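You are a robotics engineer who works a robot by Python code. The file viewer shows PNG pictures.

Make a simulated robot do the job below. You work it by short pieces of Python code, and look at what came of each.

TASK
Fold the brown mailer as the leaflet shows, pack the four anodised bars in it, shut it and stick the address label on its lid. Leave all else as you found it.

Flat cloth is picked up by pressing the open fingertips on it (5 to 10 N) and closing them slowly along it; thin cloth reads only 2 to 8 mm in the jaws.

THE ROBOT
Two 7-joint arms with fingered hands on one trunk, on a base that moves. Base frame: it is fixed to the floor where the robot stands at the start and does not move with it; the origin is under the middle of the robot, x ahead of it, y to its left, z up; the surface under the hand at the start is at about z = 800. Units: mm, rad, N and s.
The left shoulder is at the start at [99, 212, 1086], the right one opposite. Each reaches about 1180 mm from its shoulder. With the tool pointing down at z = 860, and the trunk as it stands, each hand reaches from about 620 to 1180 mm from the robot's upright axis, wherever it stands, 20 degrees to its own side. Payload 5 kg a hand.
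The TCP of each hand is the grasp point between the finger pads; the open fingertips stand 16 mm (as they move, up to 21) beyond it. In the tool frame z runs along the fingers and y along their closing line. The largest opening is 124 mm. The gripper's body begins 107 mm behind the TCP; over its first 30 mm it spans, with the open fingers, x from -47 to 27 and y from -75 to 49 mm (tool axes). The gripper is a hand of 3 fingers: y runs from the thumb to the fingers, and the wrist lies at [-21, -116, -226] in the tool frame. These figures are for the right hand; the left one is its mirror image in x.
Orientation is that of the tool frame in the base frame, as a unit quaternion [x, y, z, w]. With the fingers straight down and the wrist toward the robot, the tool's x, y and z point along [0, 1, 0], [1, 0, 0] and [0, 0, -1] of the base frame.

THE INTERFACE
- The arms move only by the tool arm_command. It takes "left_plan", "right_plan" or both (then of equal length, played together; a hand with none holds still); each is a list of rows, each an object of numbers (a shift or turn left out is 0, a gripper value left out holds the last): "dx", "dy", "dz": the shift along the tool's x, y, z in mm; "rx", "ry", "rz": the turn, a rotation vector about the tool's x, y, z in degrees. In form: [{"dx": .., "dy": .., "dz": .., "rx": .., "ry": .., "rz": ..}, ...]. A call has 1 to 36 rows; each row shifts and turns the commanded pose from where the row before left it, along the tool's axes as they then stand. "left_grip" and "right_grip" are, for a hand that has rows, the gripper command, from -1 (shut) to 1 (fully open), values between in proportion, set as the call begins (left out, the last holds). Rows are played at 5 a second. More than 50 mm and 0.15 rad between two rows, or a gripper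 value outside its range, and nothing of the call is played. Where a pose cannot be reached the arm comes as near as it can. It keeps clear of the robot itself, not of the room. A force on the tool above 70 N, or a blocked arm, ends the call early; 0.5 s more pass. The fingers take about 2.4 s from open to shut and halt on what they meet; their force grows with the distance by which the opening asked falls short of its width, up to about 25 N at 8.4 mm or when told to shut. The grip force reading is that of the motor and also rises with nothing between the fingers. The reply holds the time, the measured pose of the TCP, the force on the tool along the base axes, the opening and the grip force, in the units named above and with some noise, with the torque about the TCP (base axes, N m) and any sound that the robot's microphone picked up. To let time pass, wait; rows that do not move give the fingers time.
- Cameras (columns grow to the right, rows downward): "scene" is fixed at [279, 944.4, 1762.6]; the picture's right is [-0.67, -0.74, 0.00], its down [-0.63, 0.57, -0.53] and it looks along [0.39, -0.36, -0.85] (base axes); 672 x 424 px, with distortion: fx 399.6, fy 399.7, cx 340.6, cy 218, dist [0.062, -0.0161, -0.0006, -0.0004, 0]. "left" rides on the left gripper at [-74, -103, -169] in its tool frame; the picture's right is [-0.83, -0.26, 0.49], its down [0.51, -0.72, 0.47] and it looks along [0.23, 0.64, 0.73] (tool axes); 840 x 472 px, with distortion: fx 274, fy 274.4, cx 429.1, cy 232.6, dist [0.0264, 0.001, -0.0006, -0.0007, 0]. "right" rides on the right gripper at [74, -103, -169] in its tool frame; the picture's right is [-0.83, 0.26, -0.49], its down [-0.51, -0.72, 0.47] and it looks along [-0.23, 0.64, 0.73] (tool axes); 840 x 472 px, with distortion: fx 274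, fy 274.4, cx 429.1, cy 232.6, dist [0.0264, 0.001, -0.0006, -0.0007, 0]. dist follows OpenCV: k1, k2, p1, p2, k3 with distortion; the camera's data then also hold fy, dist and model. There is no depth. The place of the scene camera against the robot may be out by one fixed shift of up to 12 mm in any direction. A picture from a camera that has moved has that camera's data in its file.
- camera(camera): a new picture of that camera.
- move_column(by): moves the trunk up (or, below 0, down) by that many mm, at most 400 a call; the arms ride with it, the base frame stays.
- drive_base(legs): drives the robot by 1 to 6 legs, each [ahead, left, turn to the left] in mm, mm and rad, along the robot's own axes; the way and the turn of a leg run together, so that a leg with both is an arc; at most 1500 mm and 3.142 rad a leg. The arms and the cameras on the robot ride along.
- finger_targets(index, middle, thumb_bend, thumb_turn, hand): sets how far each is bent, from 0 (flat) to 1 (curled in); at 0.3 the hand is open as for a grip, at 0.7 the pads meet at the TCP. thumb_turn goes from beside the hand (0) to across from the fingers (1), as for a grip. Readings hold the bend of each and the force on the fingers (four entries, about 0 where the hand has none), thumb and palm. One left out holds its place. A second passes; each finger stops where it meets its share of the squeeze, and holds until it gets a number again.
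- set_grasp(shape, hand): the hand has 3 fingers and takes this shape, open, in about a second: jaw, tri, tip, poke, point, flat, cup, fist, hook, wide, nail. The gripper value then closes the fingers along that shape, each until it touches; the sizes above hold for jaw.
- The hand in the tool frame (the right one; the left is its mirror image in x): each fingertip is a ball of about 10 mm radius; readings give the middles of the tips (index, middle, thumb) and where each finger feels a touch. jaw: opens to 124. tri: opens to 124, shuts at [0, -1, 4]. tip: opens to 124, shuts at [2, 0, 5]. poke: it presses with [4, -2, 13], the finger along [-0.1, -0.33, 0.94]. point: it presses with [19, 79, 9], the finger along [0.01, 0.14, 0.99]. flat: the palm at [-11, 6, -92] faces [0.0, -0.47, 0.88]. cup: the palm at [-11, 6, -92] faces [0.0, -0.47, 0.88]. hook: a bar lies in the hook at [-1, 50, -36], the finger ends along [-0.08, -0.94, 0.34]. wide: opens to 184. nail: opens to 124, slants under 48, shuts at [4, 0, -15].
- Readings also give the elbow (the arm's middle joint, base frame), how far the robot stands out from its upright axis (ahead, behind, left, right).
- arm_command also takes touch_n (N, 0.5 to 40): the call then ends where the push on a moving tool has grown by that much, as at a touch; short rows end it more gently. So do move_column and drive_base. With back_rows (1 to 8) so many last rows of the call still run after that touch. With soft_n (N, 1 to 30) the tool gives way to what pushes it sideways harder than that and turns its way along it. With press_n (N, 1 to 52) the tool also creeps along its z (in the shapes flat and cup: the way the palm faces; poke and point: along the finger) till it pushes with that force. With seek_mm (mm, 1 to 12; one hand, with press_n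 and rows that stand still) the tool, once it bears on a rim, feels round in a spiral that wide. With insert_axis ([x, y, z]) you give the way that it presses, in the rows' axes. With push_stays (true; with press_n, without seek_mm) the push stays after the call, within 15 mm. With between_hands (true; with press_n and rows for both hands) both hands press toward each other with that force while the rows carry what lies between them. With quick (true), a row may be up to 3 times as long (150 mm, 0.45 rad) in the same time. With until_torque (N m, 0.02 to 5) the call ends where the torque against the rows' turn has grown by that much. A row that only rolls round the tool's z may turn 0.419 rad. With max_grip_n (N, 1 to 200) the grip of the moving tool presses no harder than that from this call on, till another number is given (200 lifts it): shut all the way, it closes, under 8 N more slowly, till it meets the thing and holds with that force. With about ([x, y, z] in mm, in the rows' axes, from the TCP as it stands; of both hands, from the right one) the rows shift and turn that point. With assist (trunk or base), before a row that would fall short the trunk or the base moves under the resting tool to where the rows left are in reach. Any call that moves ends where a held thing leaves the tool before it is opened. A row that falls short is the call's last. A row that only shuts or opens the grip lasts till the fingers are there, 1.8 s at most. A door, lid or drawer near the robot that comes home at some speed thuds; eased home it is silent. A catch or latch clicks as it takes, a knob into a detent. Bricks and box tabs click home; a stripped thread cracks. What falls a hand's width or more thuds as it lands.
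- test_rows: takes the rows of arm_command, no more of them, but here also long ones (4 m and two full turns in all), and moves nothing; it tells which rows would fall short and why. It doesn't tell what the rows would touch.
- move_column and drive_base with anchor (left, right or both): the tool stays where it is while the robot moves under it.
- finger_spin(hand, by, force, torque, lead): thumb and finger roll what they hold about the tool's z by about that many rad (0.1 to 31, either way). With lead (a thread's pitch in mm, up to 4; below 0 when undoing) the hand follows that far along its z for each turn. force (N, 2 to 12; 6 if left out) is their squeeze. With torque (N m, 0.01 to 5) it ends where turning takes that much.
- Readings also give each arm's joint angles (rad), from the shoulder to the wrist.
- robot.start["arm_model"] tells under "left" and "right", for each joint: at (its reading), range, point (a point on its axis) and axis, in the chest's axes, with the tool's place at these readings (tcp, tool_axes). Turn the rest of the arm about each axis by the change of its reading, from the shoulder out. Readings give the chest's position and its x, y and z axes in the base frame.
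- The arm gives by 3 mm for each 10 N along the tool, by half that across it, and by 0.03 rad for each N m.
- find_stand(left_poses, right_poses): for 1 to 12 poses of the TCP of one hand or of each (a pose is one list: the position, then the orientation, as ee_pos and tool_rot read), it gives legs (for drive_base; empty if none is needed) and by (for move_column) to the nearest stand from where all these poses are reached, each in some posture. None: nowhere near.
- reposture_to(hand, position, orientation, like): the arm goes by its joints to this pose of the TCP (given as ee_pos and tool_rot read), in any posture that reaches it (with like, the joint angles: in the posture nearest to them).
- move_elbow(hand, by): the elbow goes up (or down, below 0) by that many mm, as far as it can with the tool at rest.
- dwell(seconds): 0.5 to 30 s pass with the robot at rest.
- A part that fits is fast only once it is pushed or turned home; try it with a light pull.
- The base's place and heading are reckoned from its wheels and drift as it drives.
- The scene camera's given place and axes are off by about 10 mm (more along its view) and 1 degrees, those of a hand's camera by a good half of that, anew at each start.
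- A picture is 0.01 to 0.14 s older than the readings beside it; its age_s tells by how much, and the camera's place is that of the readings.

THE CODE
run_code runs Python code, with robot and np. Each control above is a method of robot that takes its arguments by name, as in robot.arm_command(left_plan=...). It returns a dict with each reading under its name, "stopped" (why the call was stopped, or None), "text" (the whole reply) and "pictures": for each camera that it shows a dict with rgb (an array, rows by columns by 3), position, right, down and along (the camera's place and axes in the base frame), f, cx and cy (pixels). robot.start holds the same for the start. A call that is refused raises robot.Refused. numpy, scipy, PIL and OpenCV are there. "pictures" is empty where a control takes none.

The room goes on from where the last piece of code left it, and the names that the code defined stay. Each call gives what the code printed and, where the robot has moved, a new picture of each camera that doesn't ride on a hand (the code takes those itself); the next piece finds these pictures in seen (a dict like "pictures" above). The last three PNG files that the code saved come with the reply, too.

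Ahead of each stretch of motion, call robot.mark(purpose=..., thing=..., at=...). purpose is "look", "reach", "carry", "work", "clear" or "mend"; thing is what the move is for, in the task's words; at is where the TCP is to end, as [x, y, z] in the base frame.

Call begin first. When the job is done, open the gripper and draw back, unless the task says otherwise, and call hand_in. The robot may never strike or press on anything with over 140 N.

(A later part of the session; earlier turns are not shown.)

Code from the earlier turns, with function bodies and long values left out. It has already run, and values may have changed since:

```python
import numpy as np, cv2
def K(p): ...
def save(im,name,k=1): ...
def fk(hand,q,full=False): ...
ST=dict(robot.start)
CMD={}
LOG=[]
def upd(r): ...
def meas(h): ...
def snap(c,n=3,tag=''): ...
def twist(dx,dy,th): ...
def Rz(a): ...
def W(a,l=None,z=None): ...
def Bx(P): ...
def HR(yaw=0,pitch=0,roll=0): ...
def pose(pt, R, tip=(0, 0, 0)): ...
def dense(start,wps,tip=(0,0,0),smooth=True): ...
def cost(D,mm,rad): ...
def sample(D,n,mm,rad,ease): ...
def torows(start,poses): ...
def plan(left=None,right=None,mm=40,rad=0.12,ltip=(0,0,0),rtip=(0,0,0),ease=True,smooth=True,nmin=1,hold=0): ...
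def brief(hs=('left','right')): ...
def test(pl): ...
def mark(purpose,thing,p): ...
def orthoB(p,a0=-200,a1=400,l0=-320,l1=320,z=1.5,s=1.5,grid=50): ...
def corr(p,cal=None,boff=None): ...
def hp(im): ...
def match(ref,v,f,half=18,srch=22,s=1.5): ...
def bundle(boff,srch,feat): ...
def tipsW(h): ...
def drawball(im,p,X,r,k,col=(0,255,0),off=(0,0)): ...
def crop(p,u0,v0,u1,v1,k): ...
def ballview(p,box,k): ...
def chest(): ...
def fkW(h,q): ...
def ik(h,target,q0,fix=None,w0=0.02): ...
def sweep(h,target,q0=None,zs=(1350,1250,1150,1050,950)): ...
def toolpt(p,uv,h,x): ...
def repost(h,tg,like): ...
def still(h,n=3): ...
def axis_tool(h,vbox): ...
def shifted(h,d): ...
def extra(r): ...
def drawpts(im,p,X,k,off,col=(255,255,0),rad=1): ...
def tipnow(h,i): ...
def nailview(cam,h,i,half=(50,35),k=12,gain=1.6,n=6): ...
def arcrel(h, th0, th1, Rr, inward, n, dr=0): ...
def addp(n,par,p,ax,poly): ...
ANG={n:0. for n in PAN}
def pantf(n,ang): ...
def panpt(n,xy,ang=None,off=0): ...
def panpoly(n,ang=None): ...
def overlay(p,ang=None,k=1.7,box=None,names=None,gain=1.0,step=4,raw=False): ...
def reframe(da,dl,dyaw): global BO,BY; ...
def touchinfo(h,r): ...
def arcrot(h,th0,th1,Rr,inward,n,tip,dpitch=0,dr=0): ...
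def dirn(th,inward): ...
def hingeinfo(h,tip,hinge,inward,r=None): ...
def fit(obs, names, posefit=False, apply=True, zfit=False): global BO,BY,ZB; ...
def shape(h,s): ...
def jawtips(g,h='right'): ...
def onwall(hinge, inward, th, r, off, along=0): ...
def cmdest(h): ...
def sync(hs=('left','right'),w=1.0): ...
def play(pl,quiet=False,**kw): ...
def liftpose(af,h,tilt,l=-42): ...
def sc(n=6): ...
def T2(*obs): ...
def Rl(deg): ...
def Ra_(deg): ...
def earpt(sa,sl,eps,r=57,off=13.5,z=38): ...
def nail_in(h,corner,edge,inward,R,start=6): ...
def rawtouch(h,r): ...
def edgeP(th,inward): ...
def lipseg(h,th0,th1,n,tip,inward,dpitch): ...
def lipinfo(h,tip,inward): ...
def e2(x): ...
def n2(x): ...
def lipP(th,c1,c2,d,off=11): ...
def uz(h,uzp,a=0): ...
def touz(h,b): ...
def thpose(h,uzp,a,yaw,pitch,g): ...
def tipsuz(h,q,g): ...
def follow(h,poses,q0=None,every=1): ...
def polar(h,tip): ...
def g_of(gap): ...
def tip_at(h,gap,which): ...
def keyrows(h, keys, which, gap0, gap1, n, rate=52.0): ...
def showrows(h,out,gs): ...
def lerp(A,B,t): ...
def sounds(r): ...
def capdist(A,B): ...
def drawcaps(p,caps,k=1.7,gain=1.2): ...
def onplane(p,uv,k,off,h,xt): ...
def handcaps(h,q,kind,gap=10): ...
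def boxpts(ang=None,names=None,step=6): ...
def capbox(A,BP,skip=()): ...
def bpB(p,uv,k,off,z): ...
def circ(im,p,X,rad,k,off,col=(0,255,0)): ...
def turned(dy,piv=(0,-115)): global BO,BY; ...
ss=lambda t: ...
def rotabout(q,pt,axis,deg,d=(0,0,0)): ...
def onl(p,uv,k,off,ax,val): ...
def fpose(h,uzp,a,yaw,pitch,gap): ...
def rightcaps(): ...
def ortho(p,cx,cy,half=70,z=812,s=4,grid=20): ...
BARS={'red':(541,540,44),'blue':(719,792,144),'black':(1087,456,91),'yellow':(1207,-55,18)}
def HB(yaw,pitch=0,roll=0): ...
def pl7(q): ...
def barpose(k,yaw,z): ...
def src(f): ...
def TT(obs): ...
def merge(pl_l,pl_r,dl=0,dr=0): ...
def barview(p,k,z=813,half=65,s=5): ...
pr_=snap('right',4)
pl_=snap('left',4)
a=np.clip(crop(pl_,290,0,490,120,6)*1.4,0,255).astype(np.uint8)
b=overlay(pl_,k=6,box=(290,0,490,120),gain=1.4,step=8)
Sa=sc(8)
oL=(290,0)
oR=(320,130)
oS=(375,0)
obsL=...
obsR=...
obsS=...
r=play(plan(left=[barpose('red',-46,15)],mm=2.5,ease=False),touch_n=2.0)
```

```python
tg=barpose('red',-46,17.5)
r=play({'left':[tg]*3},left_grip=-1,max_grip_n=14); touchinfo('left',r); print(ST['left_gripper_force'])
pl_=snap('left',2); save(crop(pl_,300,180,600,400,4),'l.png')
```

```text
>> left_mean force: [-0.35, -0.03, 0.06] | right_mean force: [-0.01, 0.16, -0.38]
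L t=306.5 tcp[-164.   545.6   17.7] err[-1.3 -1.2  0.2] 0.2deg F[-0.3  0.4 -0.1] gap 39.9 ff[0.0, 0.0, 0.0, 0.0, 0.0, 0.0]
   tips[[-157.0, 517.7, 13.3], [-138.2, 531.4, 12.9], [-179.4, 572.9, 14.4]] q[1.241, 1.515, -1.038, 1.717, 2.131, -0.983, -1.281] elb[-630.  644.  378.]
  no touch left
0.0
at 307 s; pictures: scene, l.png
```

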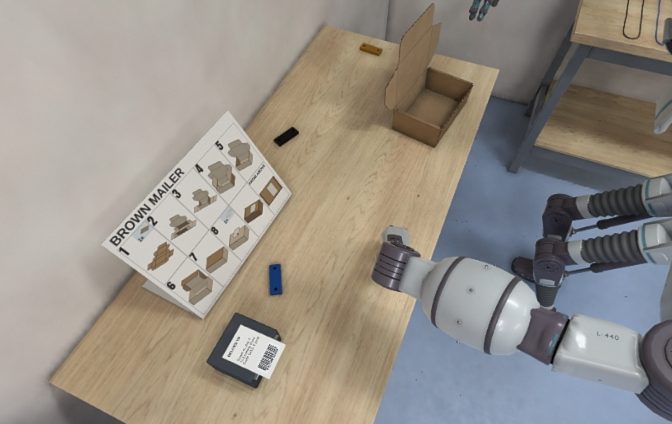

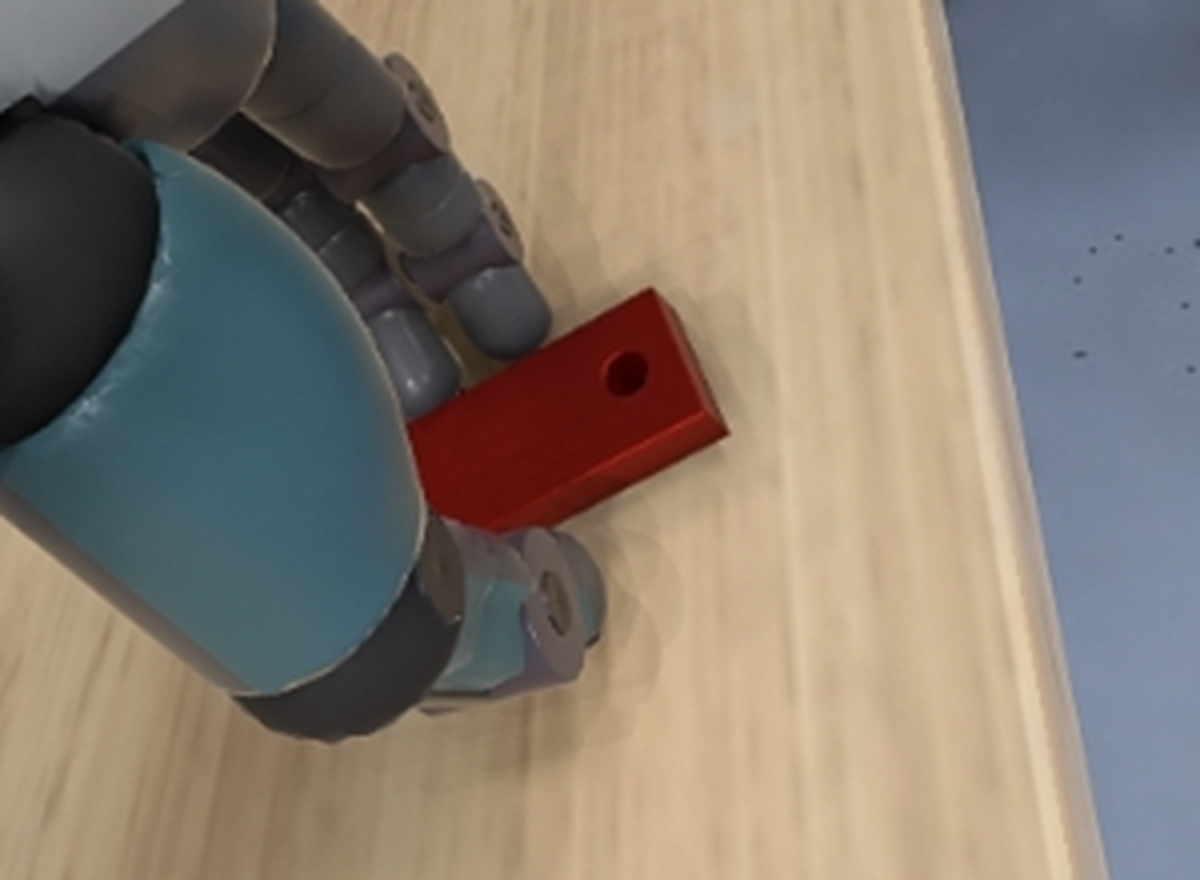

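```python
def shut(h,n=1,g=-1,**kw):
    r=upd(robot.arm_command(**{h+'_plan':[dict(dx=0)]*n,h+'_grip':g},**kw)); LOG.append(r['text']); extra(r); brief([h]); touchinfo(h,r); return r
r=shut('left',2,max_grip_n=14)
def carrypath(h,l,zlow,yaw,via=()):
    p0,R0=CMD[h]
    return [(p0+np.array([0,0,35.]),R0)]+list(via)+[pose((0,l+(30 if h=='left' else -30),135),HR(yaw)),pose((0,l,95),HR(yaw)),pose((0,l,zlow),HR(yaw))]
wp=carrypath('left',32,28,-90,[pose((-80,330,135),HR(-75))])
P=plan(left=wp,mm=38); BP=boxpts()
for q in P['left']: print(Bx(q[0]).round(),capbox(handcaps('left',q,'jaw',31),BP))
follow('left',P['left'],every=4)
```

```text
>> left_mean force: [0.27, -0.12, 0.26] | left_touch: [[-8.5, 13.2, 4.4], [15.1, 12.0, 4.3], [-0.1, -18.1, 3.7]] | right_mean force: [0.03, -0.28, 0.07]
L t=307.7 tcp[-164.   545.7   17.6] err[-0.7 -0.5 -0. ] 0.1deg F[-0.9  0.6 -0.1] gap 25.2 ff[7.2, 5.5, 0.0, 0.1, 12.8, 0.0]
   tips[[-161.4, 523.9, 14.0], [-141.5, 536.7, 12.6], [-177.3, 568.4, 14.5]] q[1.241, 1.515, -1.038, 1.717, 2.131, -0.983, -1.281] elb[-630.  644.  378.]
  touch left 0 rel ball (box axes) [-3.3  6.2 -0.8] at [-164.7  530.    13.2]
  touch left 1 rel ball (box axes) [-3.4  6.2  0.8] at [-144.9  542.9   13.3]
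  touch left 2 rel ball (box axes) [ 4.1 -7.1 -0.7] at [-173.1  561.3   13.9]
[-163.  546.   34.] (375.6, (9, 'sideL'))
[-162.  544.   64.] (370.2, (9, 'dfL'))
[-152.  518.   89.] (340.7, (9, 'dfL'))
[-139.  487.  104.] (306.7, (9, 'dfL'))
[-126.  453.  116.] (272.2, (9, 'dfL'))
[-113.  419.  124.] (237.8, (9, 'dfL'))
[-100.  385.  131.] (204.0, (9, 'dfL'))
[-87. 350. 134.] (171.4, (9, 'dfL'))
[-75. 315. 135.] (141.4, (9, 'dfL'))
[-62. 279. 135.] (115.4, (9, 'dfL'))
[-49. 244. 135.] (96.4, (9, 'dfL'))
[-37. 209. 135.] (69.6, (8, 'brL'))
[-25. 173. 135.] (45.6, (8, 'brL'))
[-14. 137. 135.] (36.6, (11, 'brL'))
[ -5. 101. 135.] (37.9, (13, 'brL'))
[ -0.  64. 135.] (40.8, (13, 'brL'))
[  0.  37. 111.] (40.7, (13, 'brL'))
[-0. 32. 75.] (31.1, (3, 'tuck'))
[-0. 32. 45.] (19.2, (12, 'brL'))
[-0. 32. 28.] (12.1, (12, 'brL'))
   0 [ 1.25  1.53 -1.03  1.73  2.13 -1.   -1.26] err 0.0 margin 0.73 elbow [-628.  645.  383.] wrist [-203.  657.  260.]
   4 [ 1.39  1.42 -0.95  1.85  2.02 -1.18 -1.06] err 0.0 margin 0.66 elbow [-586.  644.  361.] wrist [-150.  569.  341.]
   8 [ 1.51  1.17 -0.97  1.91  1.86 -1.26 -0.85] err 0.0 margin 0.60 elbow [-481.  619.  310.] wrist [-82. 432. 360.]
   12 [ 1.61  0.88 -1.05  1.87  1.75 -1.3  -0.73] err 0.0 margin 0.64 elbow [-361.  556.  274.] wrist [-17. 291. 360.]
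   16 [ 1.64  0.62 -1.14  1.79  1.65 -1.29 -0.68] err 0.0 margin 0.72 elbow [-273.  472.  248.] wrist [ 21. 153. 337.]
   19 [ 1.55  0.61 -1.18  1.75  1.58 -1.21 -0.75] err 0.0 margin 0.77 elbow [-286.  465.  212.] wrist [ 21. 148. 253.]
at 308 s; pictures: scene
```

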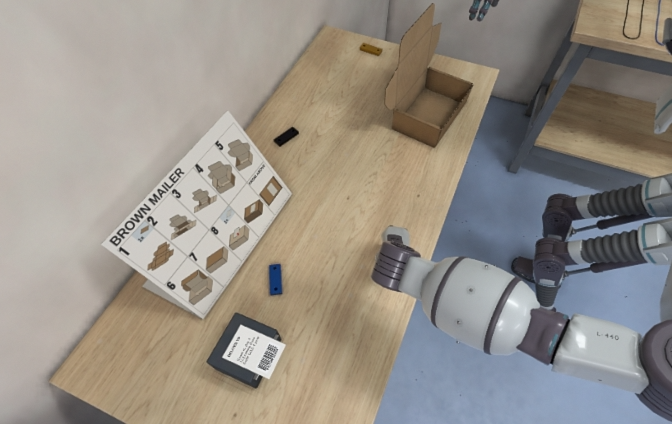

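```python
P=plan(left=carrypath('left',32,27,-90,[pose((-80,330,135),HR(-75))]),mm=38)
mark('carry','red anodised bar',W(0,32,21))
r=play(P)
if not r['stopped'] and ST['left_finger_gap']>20:
    r=play(plan(left=[pose((0,32,17),HR(-90))],mm=2.5,ease=False),touch_n=1.5); touchinfo('left',r)
pl_=snap('left',2); pr_=snap('right',2); save(np.vstack([pl_['rgb'],pr_['rgb']]),'h.png',1.4)
```

```text
>> left_touch: [[-8.6, 12.3, 5.5], [14.7, 11.0, 4.7], [-0.1, -17.3, 4.9]]
L t=312.2 tcp[ 0.2 32.  24.1] err[ 0.2  0.  -2.9] 0.5deg F[-0.1  0.1 -0.7] gap 24.4 ff[7.8, 4.8, 0.0, 0.1, 12.5, 0.0]
   tips[[-8.8, 12.2, 20.7], [15.2, 13.0, 19.1], [-0.2, 57.7, 21.0]] q[1.532, 0.606, -1.155, 1.742, 1.571, -1.218, -0.752] elb[-289.  465.  201.]
  >> left_touch: [[-9.2, 13.2, 4.1], [15.4, 11.8, 5.2], [-0.2, -18.0, 5.5]]
  STOPPED: stopped in row 4 (left hand): the force on the tool changed by as much as was asked; the commanded pose now lies on the row's line, as far along as th
L t=313.7 tcp[-0.2 32.6 19.8] err[-0.2  0.6  2.8] 0.4deg F[ 0.2 -0.1  0.3] gap 24.4 ff[7.8, 5.0, 0.0, 0.1, 12.8, 0.0]
   tips[[-9.3, 12.7, 16.3], [14.7, 13.5, 14.6], [-0.7, 58.3, 17.0]] q[1.538, 0.604, -1.173, 1.735, 1.569, -1.211, -0.752] elb[-287.  460.  206.]
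  touch left 0 rel ball (box axes) [-0.1  6.6 -0.6] at [-9.4 19.3 15.7]
  touch left 1 rel ball (box axes) [ 0.5  7.3 -0.1] at [15.2 20.8 14.5]
  touch left 2 rel ball (box axes) [ 0.1 -7.7 -2.6] at [-0.6 50.6 14.3]
at 314 s; pictures: scene, h.png
```

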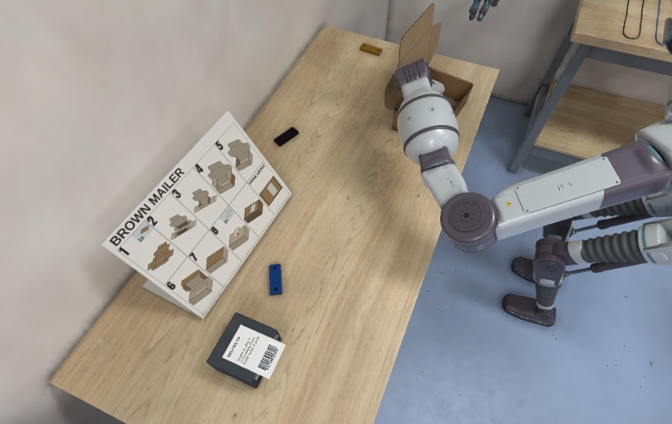

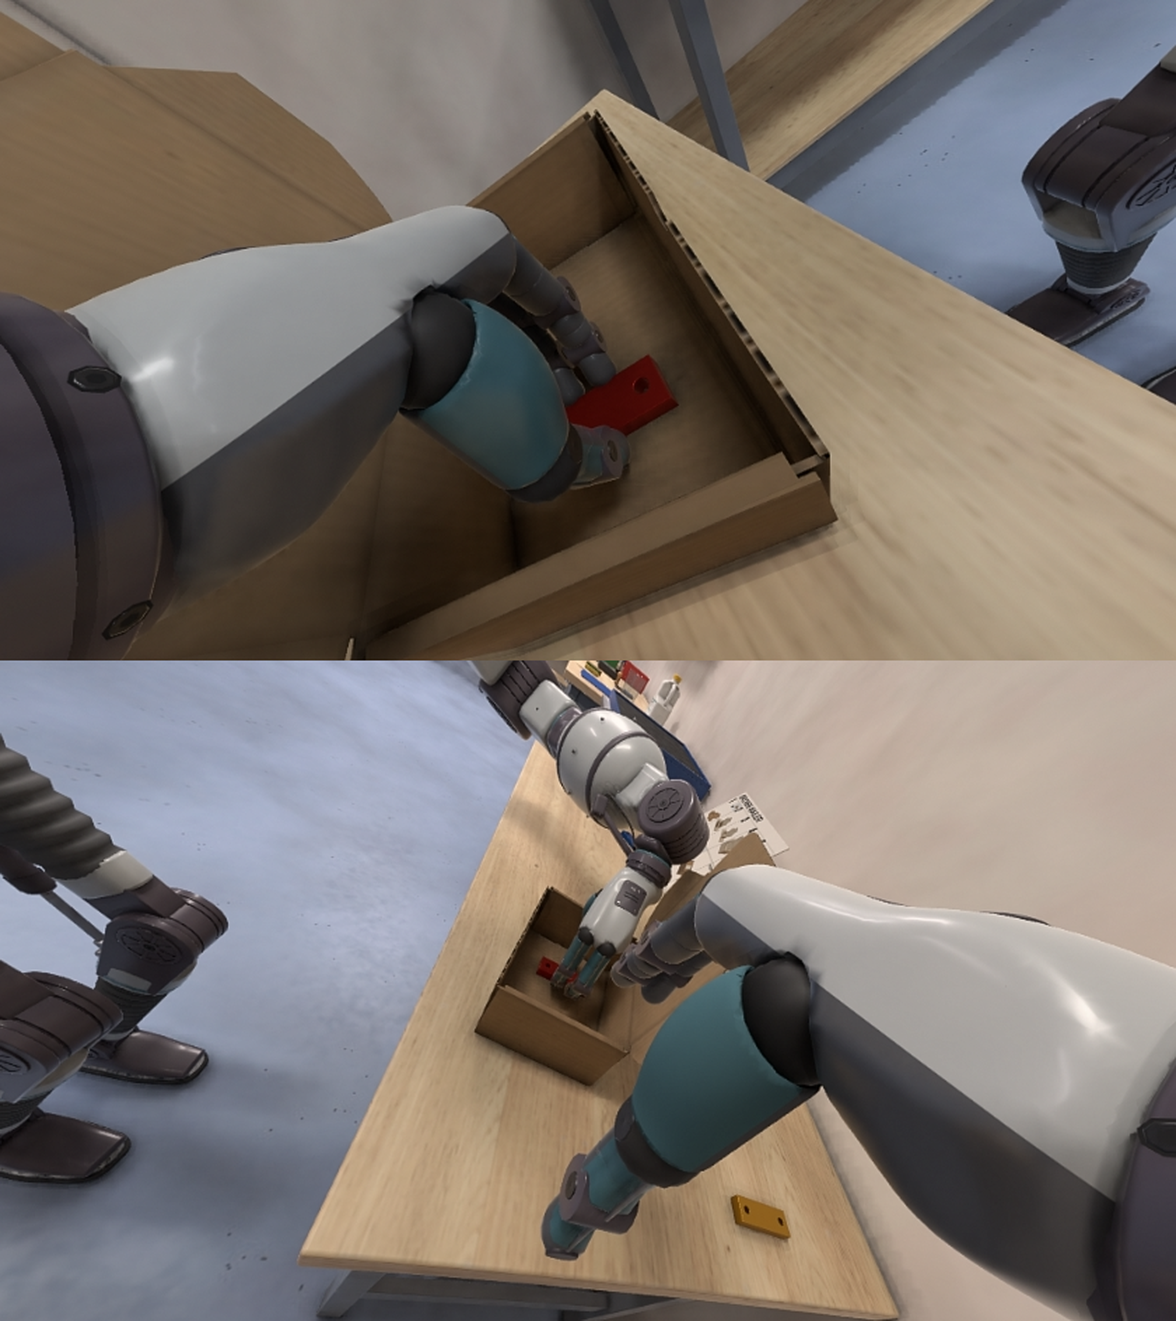

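```python
def outpath(h,l,yaw,rest):
    s=1 if h=='left' else -1
    return [pose((0,l,80),HR(yaw)),pose((-5,l+s*25,125),HR(yaw))]+list(rest)
mark('clear','red anodised bar',CMD['left'][0])
r=shut('left',1,g_of(48))
P=plan(left=outpath('left',32,-90,[pose((-10,300,150),HR(-50)),pose((30,600,135),HR(15)),barpose('blue',54,80)]),mm=42,rad=0.13)
follow('left',P['left'],every=3); BP=boxpts()
print([capbox(handcaps('left',q,'jaw',52),BP)[0] for q in P['left']])
test(P)
```

```text
>> left_mean force: [-0.36, -0.2, 0.44] | right_mean force: [-0.05, -0.05, -0.19]
L t=315.0 tcp[-0.1 32.5 19.8] err[ 0.1 -0.   0.1] 0.1deg F[-0.1 -0.1  0.1] gap 47.1 ff[0.1, 0.0, 0.0, 0.1, 0.0, 0.0]
   tips[[-9.1, -1.1, 15.1], [15.7, -1.3, 15.4], [0.3, 67.0, 15.7]] q[1.536, 0.604, -1.173, 1.735, 1.569, -1.211, -0.754] elb[-287.  460.  206.]
  no touch left
   0 [ 1.55  0.61 -1.16  1.75  1.58 -1.23 -0.73] err 0.0 margin 0.76 elbow [-285.  463.  212.] wrist [ 21. 148. 264.]
   3 [ 1.64  0.7  -1.09  1.84  1.66 -1.3  -0.64] err 0.0 margin 0.67 elbow [-297.  498.  255.] wrist [  6. 192. 355.]
   6 [ 1.59  0.95 -1.02  1.93  1.62 -1.21 -0.45] err 0.0 margin 0.59 elbow [-387.  573.  282.] wrist [-41. 312. 372.]
   9 [ 1.55  1.14 -0.98  1.91  1.57 -1.11 -0.29] err 0.0 margin 0.60 elbow [-465.  613.  310.] wrist [-73. 417. 375.]
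   12 [ 1.52  1.26 -0.97  1.87  1.44 -1.03 -0.01] err 0.0 margin 0.64 elbow [-514.  630.  332.] wrist [-96. 488. 373.]
   15 [ 1.51  1.31 -0.97  1.78  1.27 -1.01  0.29] err 0.0 margin 0.73 elbow [-535.  635.  342.] wrist [-101.  547.  367.]
   18 [ 1.52  1.28 -0.97  1.61  1.09 -1.06  0.55] err 0.0 margin 0.91 elbow [-521.  632.  336.] wrist [-79. 609. 355.]
   21 [ 1.54  1.17 -0.99  1.32  0.96 -1.06  0.69] err 0.0 margin 0.94 elbow [-478.  618.  314.] wrist [-39. 680. 313.]
   22 [ 1.54  1.15 -0.99  1.26  0.94 -1.06  0.71] err 0.0 margin 0.95 elbow [-468.  614.  310.] wrist [-32. 691. 305.]
[11.6, 23.7, 26.9, 32.1, 46.4, 45.3, 46.3, 42.1, 62.9, 98.8, 135.7, 169.8, 205.9, 243.3, 281.7, 320.7, 329.2, 339.4, 355.7, 375.1, 397.1, 417.1, 429.5]
test: every row is in reach
left fingertips at the last pose, as now bent (base frame): [[749.0, 813.0, 875.0], [731.0, 828.0, 875.0], [702.0, 764.0, 876.0]]
at 315 s; pictures: scene
```

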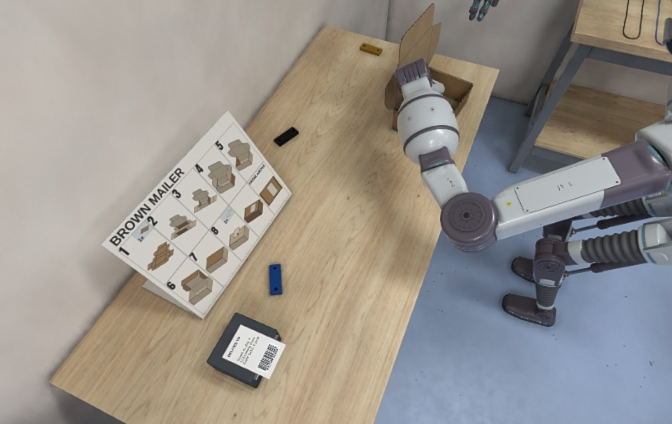

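```python
mark('reach','blue anodised bar',P['left'][-1][0])
r=play(P)
pl_=snap('left',8); Lblue=pl_
save(pl_['rgb'],'l.png',2); save(barview(pl_,'blue',812),'b.png')
```

```text
L t=320.1 tcp[ 73.5 749.1  79.4] err[ 3.1 -0.3 -0.6] 0.5deg F[0.9 1.1 0.6] gap 47.2 ff[0.1, 0.1, 0.0, 0.0, 0.0, 0.0]
   tips[[105.2, 763.7, 74.6], [89.5, 782.9, 74.9], [46.7, 727.5, 75.5]] q[1.545, 1.134, -0.983, 1.251, 0.941, -1.065, 0.702] elb[-464.  613.  306.]
at 320 s; pictures: scene, l.png, b.png
```

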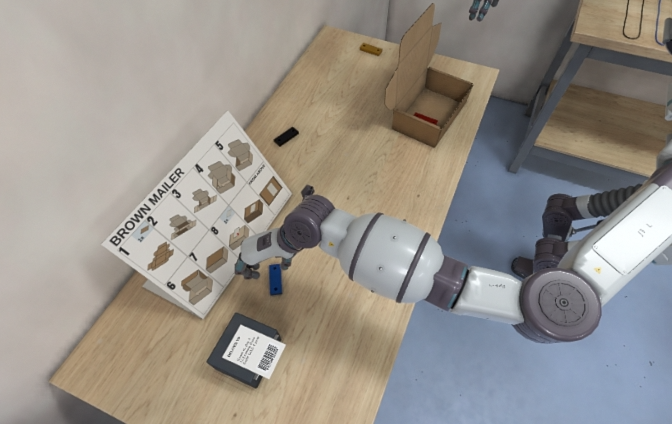

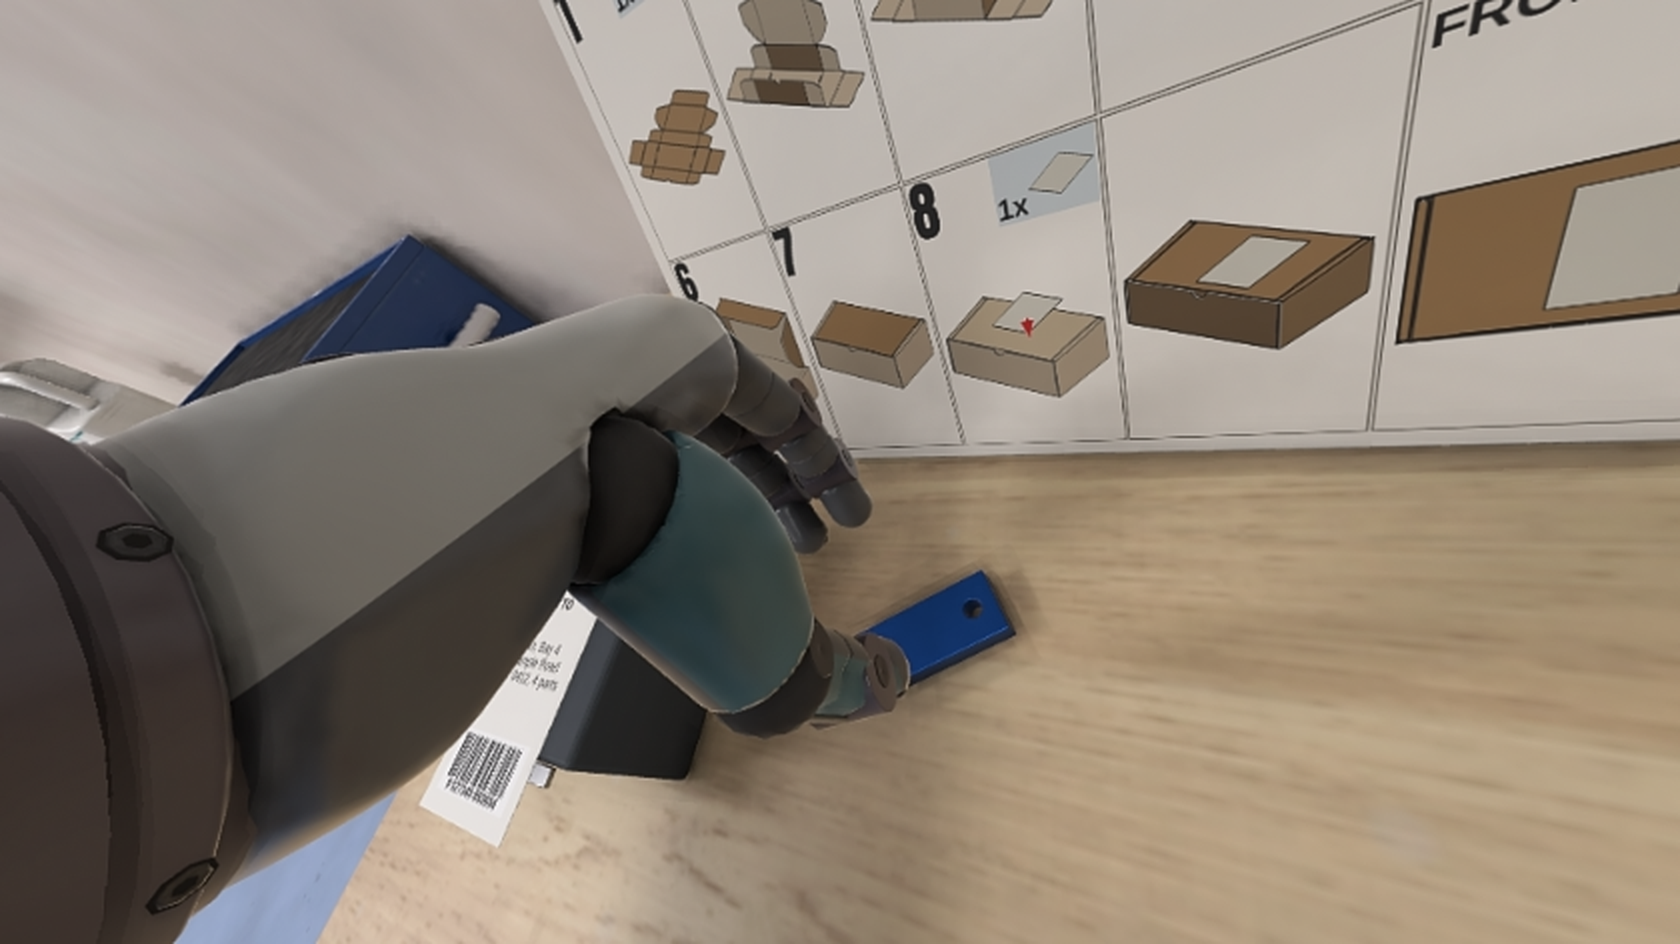

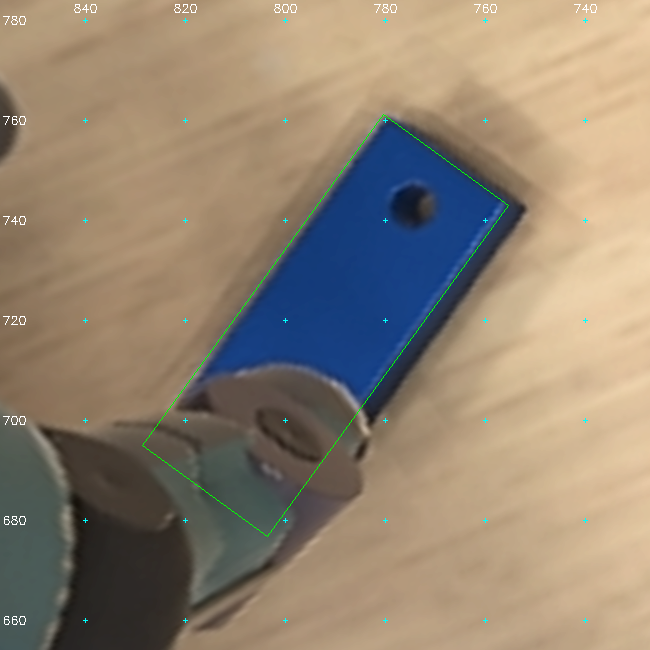

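```python
def down_plan(h,tg,slow=10):
    pre=(tg[0]+np.array([0,0,slow]),tg[1])
    P=plan(**{h:[pre]},mm=25,nmin=2)
    P[h]+=[lerp(pre,tg,0.6),tg,tg]
    return P
tg=barpose('blue',54,17.8)
mark('reach','blue anodised bar',tg[0])
r=play(down_plan('left',tg),left_grip=g_of(52))
Lblue2=snap('left',6)
if not r['stopped']: r=shut('left',2,max_grip_n=14)
pl_=snap('left',2); save(pl_['rgb'],'l.png',2)
```

```text
L t=321.7 tcp[ 72.9 749.   16.6] err[ 2.5 -0.4 -1.2] 0.3deg F[-0.2 -0.5 -0.1] gap 50.9 ff[0.1, 0.0, 0.0, 0.0, 0.0, 0.1]
   tips[[105.9, 764.2, 10.9], [90.6, 783.3, 11.9], [44.3, 725.9, 13.3]] q[1.466, 1.107, -0.984, 1.211, 0.909, -0.976, 0.723] elb[-464.  606.  284.]
  >> left_mean force: [0.08, 0.22, 0.37] | left_touch: [[-8.3, 12.1, 5.5], [15.0, 12.4, 5.7], [0.9, -18.1, 5.9]] | right_mean force: [-0.01, 0.04, -0.04]
L t=323.4 tcp[ 73.3 747.6  18.8] err[ 1.6 -1.7  1.6] 0.2deg F[ 0.1 -0.1  0.5] gap 25.7 ff[3.1, 1.7, 0.0, 0.0, 4.9, 0.0]
   tips[[94.8, 753.6, 13.7], [78.0, 773.3, 12.7], [53.4, 731.1, 15.0]] q[1.468, 1.107, -0.984, 1.213, 0.909, -0.977, 0.724] elb[-464.  606.  284.]
  touch left 0 rel ball (box axes) [-6.9 -4.6 -0.4] at [ 87.9 748.9  13.3]
  touch left 1 rel ball (box axes) [-4.8 -6.2  0.3] at [ 73.2 767.   13. ]
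  touch left 2 rel ball (box axes) [ 5.4  5.5 -2.1] at [ 58.8 736.6  12.9]
at 323 s; pictures: scene, l.png
```

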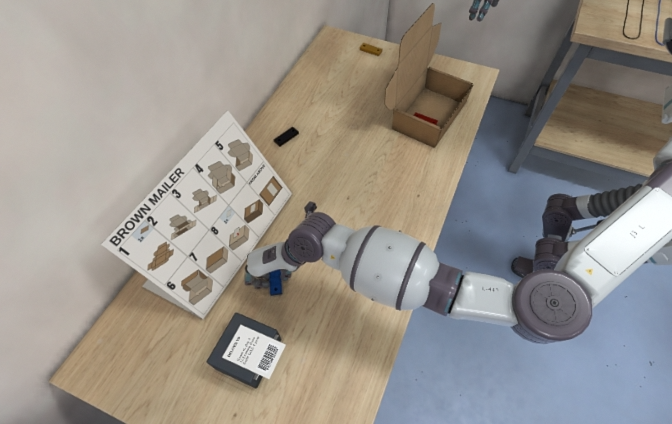

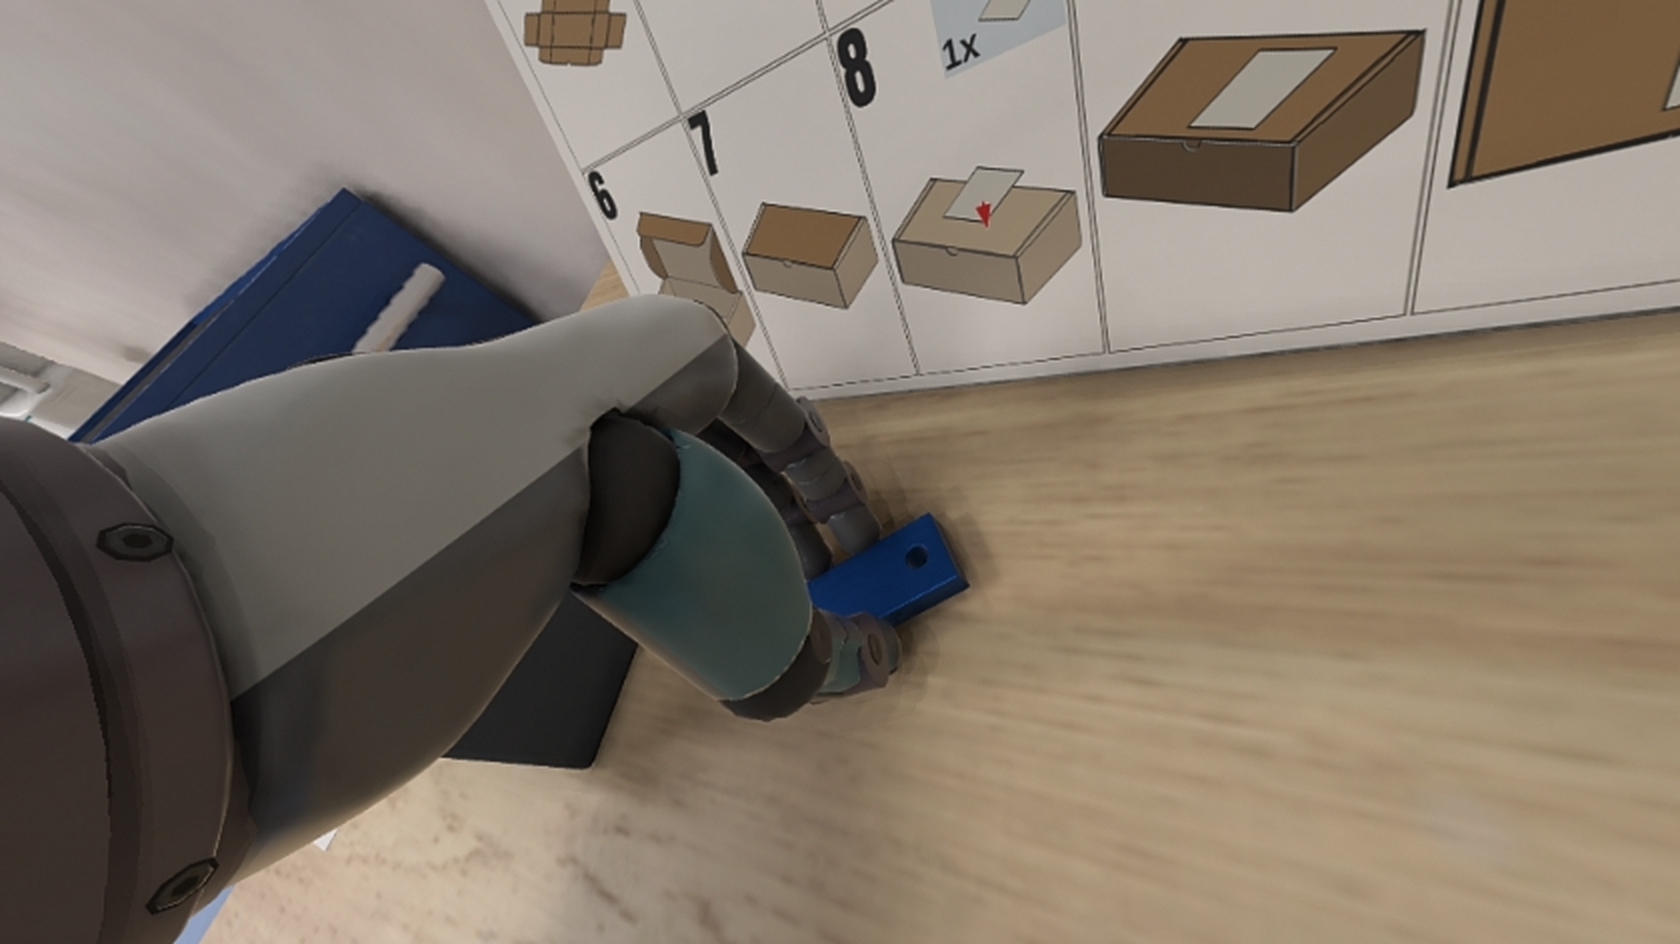

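```python
wp=carrypath('left',-29,30,-90,[pose((25,580,130),HR(10)),pose((-10,280,145),HR(-55))])
P=plan(left=wp,mm=42,rad=0.13)
print([capbox(handcaps('left',q,'jaw',31),BP)[0] for q in P['left']])
print('right hand',min(capdist(handcaps('left',q,'jaw',31),handcaps('right',CMD['right'],'jaw',124))[0] for q in P['left']))
tg=pose((0,-29,20.5),HR(-90)); P['left']+=[lerp(P['left'][-1],tg,0.6),tg,tg]
mark('carry','blue anodised bar',tg[0])
r=play(P)
pl_=snap('left',2); save(pl_['rgb'],'l.png',1.6)
```

```text
[426.6, 427.3, 411.5, 389.0, 366.7, 346.6, 332.3, 324.2, 298.4, 261.6, 225.6, 190.4, 156.5, 121.3, 84.7, 54.4, 43.4, 46.0, 44.8, 44.2, 47.7, 47.5, 29.0, 18.3, 10.4, 9.1]
right hand 115.5
  >> left_touch: [[-8.8, 12.2, 6.3], [15.6, 11.6, 6.7], [1.0, -17.8, 5.4]]
L t=329.5 tcp[ -0.8 -29.8  21.9] err[-0.8 -0.8  1.4] 0.3deg F[-0.1  0.8  2.1] gap 24.6 ff[8.3, 4.2, 0.1, 0.0, 12.9, 0.1]
   tips[[-8.5, -48.8, 16.1], [15.0, -48.7, 18.0], [-0.6, -4.3, 19.0]] q[1.555, 0.51, -1.206, 1.726, 1.508, -1.192, -0.668] elb[-263.  423.  199.]
at 330 s; pictures: scene, l.png
```

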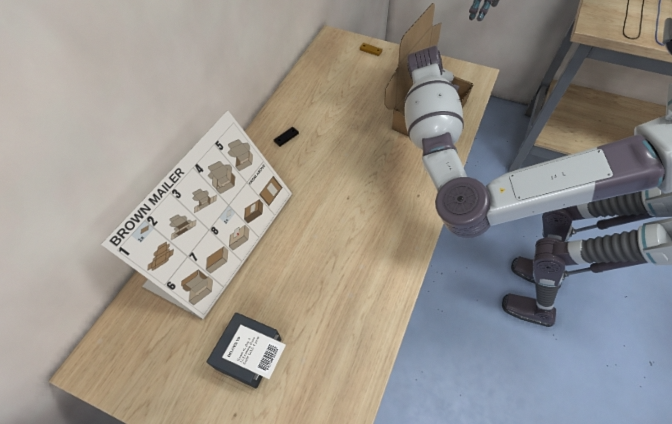

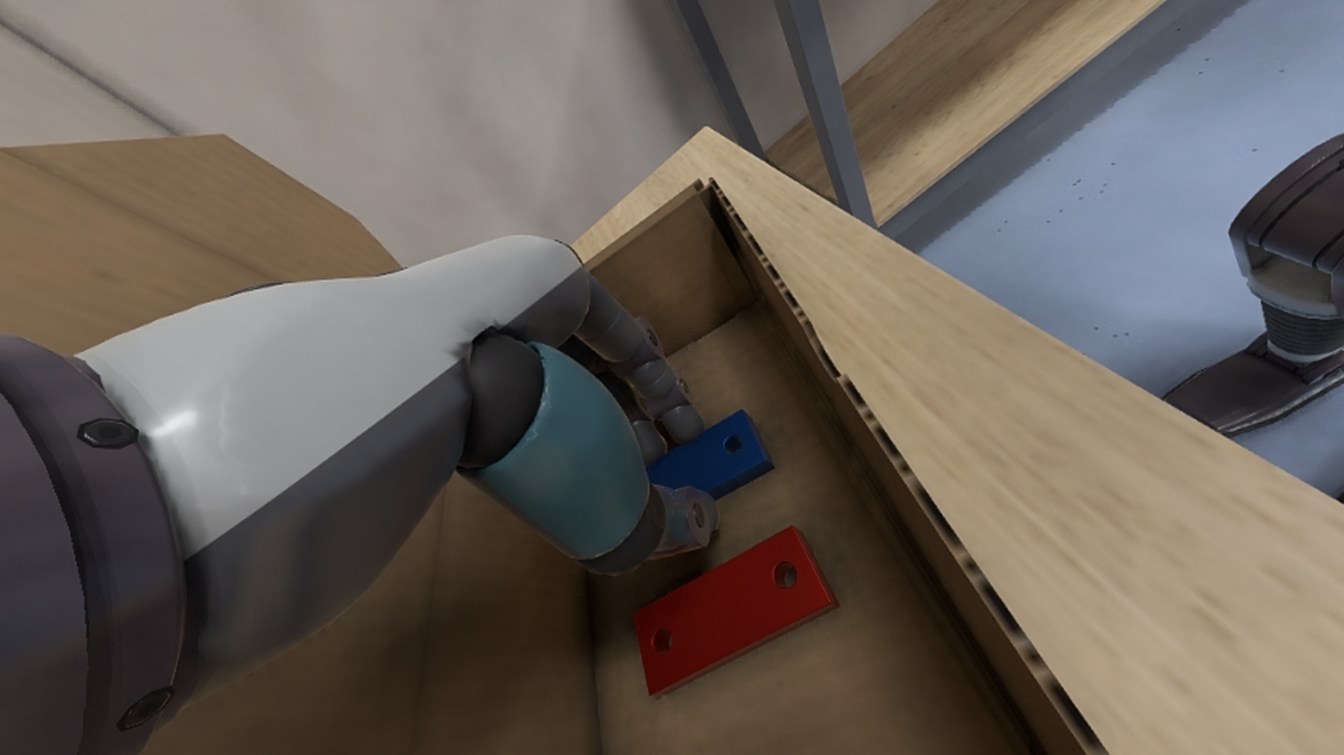

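```python
mark('clear','blue anodised bar',CMD['left'][0])
r=shut('left',1,g_of(43))
hd=ST['robot x, y, heading'][2]; DRV=160; dv=np.array([np.cos(hd),np.sin(hd),0])*DRV
def pre(q): return (q[0]-dv,q[1])
Lw=outpath('left',-29,-90,[pose((0,190,140),HR(-70)),pose((90,320,125),HR(-35)),pre(barpose('black',1,80))])
Rw=[pose((80,-300,190),HR(90,6)),pose((175,-260,130),HR(94,0)),pre(barpose('yellow',108,80))]
pll=plan(left=Lw,mm=42,rad=0.13); pr=plan(right=Rw,mm=25)
P=merge(pll,pr,dr=3)
print([capbox(handcaps('left',q,'jaw',52),BP)[0] for q in P['left']])
print([capbox(handcaps('right',q,'jaw',100),BP)[0] for q in P['right']])
follow('left',P['left']+[pre(barpose('black',1,17))],every=4); follow('right',pr['right']+[pre(barpose('yellow',108,17))],every=3)
test({'left':P['left']+[pre(barpose('black',1,17))],'right':P['right']+[pre(barpose('yellow',108,17))]})
```

```text
>> left_mean force: [-0.07, -0.08, 1.23] | right_mean force: [0.1, -0.11, 0.11]
L t=331.0 tcp[ -1.4 -29.8  20.1] err[-1.  -0.3 -0.8] 0.2deg F[0.6 0.1 0.3] gap 43.8 ff[0.1, 0.1, 0.0, 0.0, 0.0, 0.1]
   tips[[-10.0, -61.0, 15.1], [14.5, -60.9, 14.6], [-0.6, 3.3, 17.2]] q[1.553, 0.51, -1.206, 1.726, 1.508, -1.192, -0.668] elb[-260.  425.  196.]
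  no touch left
[3.3, 15.7, 27.2, 51.2, 39.2, 41.3, 40.7, 40.2, 24.1, 15.7, 47.8, 74.3, 97.5, 113.5, 124.1, 91.9, 75.6]
[85.1, 85.1, 85.1, 76.8, 63.5, 48.9, 38.6, 37.8, 39.2, 40.7, 46.9, 56.1, 64.1, 66.9, 69.6, 68.7, 68.8]
   0 [ 1.57  0.51 -1.19  1.74  1.52 -1.21 -0.65] err 0.0 margin 0.78 elbow [-258.  425.  206.] wrist [ 21.  86. 265.]
   4 [ 1.64  0.68 -1.1   1.86  1.61 -1.28 -0.54] err 0.0 margin 0.65 elbow [-291.  491.  254.] wrist [ -2. 173. 360.]
   8 [ 1.59  0.93 -1.02  1.86  1.63 -1.21 -0.49] err 0.0 margin 0.66 elbow [-383.  569.  278.] wrist [-22. 328. 365.]
   12 [ 1.6   0.97 -1.02  1.7   1.41 -1.1  -0.16] err 0.0 margin 0.81 elbow [-396.  578.  285.] wrist [  6. 405. 351.]
   16 [ 1.62  0.78 -1.07  1.5   1.07 -1.07  0.27] err 0.0 margin 0.93 elbow [-327.  526.  260.] wrist [ 81. 359. 305.]
   17 [ 1.55  0.77 -1.09  1.46  1.03 -0.99  0.26] err 0.0 margin 1.02 elbow [-332.  519.  236.] wrist [ 81. 359. 242.]
   0 [ 2.    1.37 -1.44  1.92  2.25 -1.09 -1.  ] err 0.0 margin 0.60 elbow [-350. -691.  401.] wrist [  13. -438.  421.]
   3 [ 2.    1.26 -1.46  1.73  2.21 -1.17 -1.07] err 0.0 margin 0.65 elbow [-302. -666.  396.] wrist [  78. -439.  409.]
   6 [ 1.99  1.12 -1.48  1.53  2.17 -1.24 -1.15] err 0.0 margin 0.69 elbow [-248. -629.  389.] wrist [ 146. -427.  388.]
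   9 [ 1.98  0.97 -1.51  1.36  2.12 -1.25 -1.2 ] err 0.0 margin 0.74 elbow [-194. -579.  379.] wrist [ 202. -381.  360.]
   12 [ 1.94  0.89 -1.53  1.33  2.1  -1.18 -1.2 ] err 0.0 margin 0.77 elbow [-172. -550.  360.] wrist [ 212. -334.  313.]
   14 [ 1.85  0.85 -1.55  1.29  2.09 -1.11 -1.26] err 0.0 margin 0.77 elbow [-167. -537.  330.] wrist [ 213. -326.  242.]
test: every row is in reach
left fingertips at the last pose, as now bent (base frame): [[971.0, 387.0, 812.0], [970.0, 412.0, 812.0], [907.0, 395.0, 814.0]]
right fingertips at the last pose, as now bent (base frame): [[1028.0, -52.0, 811.0], [1050.0, -42.0, 809.0], [1081.0, -184.0, 813.0]]
at 331 s; pictures: scene
```

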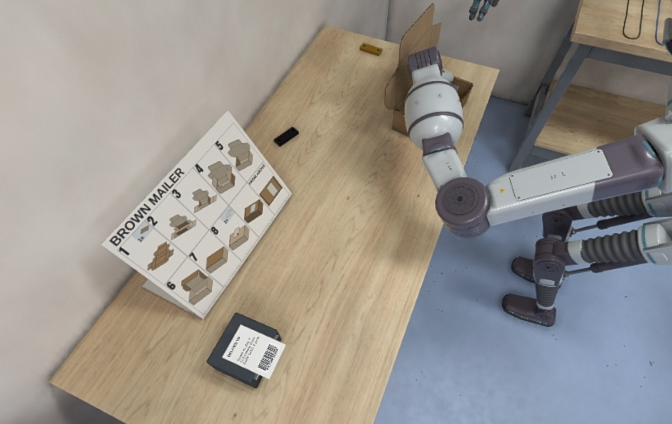

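```python
Lw=outpath('left',-29,-90,[pose((-18,200,140),HR(-72)),pose((70,335,125),HR(-38)),pre(barpose('black',1,80))])
Lw[0]=pose((0,-25,80),HR(-90))
pll=plan(left=Lw,mm=42,rad=0.13); P=merge(pll,pr,dr=3)
print([capbox(handcaps('left',q,'jaw',45),BP)[0] for q in P['left']])
mark('reach','black and yellow anodised bars',barpose('black',1,80)[0])
r=play(P,right_grip=g_of(54))
def drive(legs,**kw):
    r=upd(robot.drive_base(legs=legs,**kw)); extra(r); LOG.append(r['text']); print('base',ST['robot x, y, heading'],ST['chest position']); sync(); brief(); return r
if not r['stopped']:
    S0=sc(4)
    r=drive([[DRV,0,0]])
    pl_=snap('left',4); pr_=snap('right',4)
    save(np.hstack([barview(pl_,'black',812),barview(pr_,'yellow',811)]),'b.png')
    save(np.vstack([pl_['rgb'],pr_['rgb']]),'h.png',1.4)
```

```text
[5.6, 18.3, 26.6, 51.7, 41.1, 39.5, 40.5, 46.5, 51.4, 35.9, 52.4, 83.0, 102.1, 111.1, 119.6, 122.5, 91.0, 75.6]
L t=335.1 tcp[189.4 312.   79.6] err[ 0.6 -0.4 -0.4] 0.2deg F[-0.8  0.7  0. ] gap 43.8 ff[0.0, 0.0, 0.1, 0.0, 0.1, 0.0]
   tips[[217.8, 296.5, 74.6], [223.3, 320.4, 74.0], [157.3, 320.2, 76.7]] q[1.621, 0.78, -1.073, 1.496, 1.073, -1.07, 0.267] elb[-327.  528.  261.]
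R t=335.1 tcp[ 184.5 -213.1   77.9] err[ 1.5 -0.6 -2.1] 0.6deg F[-0.2 -0.1 -0.6] gap 54.0 ff[0.0, 0.0, 0.0, 0.0, 0.0, 0.0]
   tips[[174.3, -177.5, 73.0], [197.1, -175.8, 71.9], [187.1, -250.3, 73.9]] q[1.92, 0.869, -1.531, 1.316, 2.089, -1.183, -1.197] elb[-166. -543.  357.]
base [355.3, -100.7, 0.387] [410.8, -78.2, 1218.2]
L t=337.2 tcp[347.  334.4  80.5] err[-0.   0.1 -0.1] 0.0deg F[-0.2  0.8 -0.3] gap 43.8 ff[0.1, 0.0, 0.0, 0.0, 0.0, 0.0]
   tips[[375.4, 318.9, 75.6], [380.9, 342.8, 75.0], [314.9, 342.7, 77.5]] q[1.62, 0.782, -1.073, 1.497, 1.072, -1.068, 0.267] elb[-168.  548.  265.]
R t=337.2 tcp[ 341.8 -190.1   77.3] err[-0.  -0.1  0.1] 0.0deg F[-0.3 -0.7  0.5] gap 54.0 ff[0.1, 0.1, 0.0, 0.0, 0.0, 0.1]
   tips[[331.6, -154.5, 72.4], [354.4, -152.8, 71.3], [344.4, -227.3, 73.3]] q[1.92, 0.869, -1.531, 1.316, 2.089, -1.183, -1.197] elb[ -11. -519.  354.]
at 337 s; pictures: scene, b.png, h.png
```

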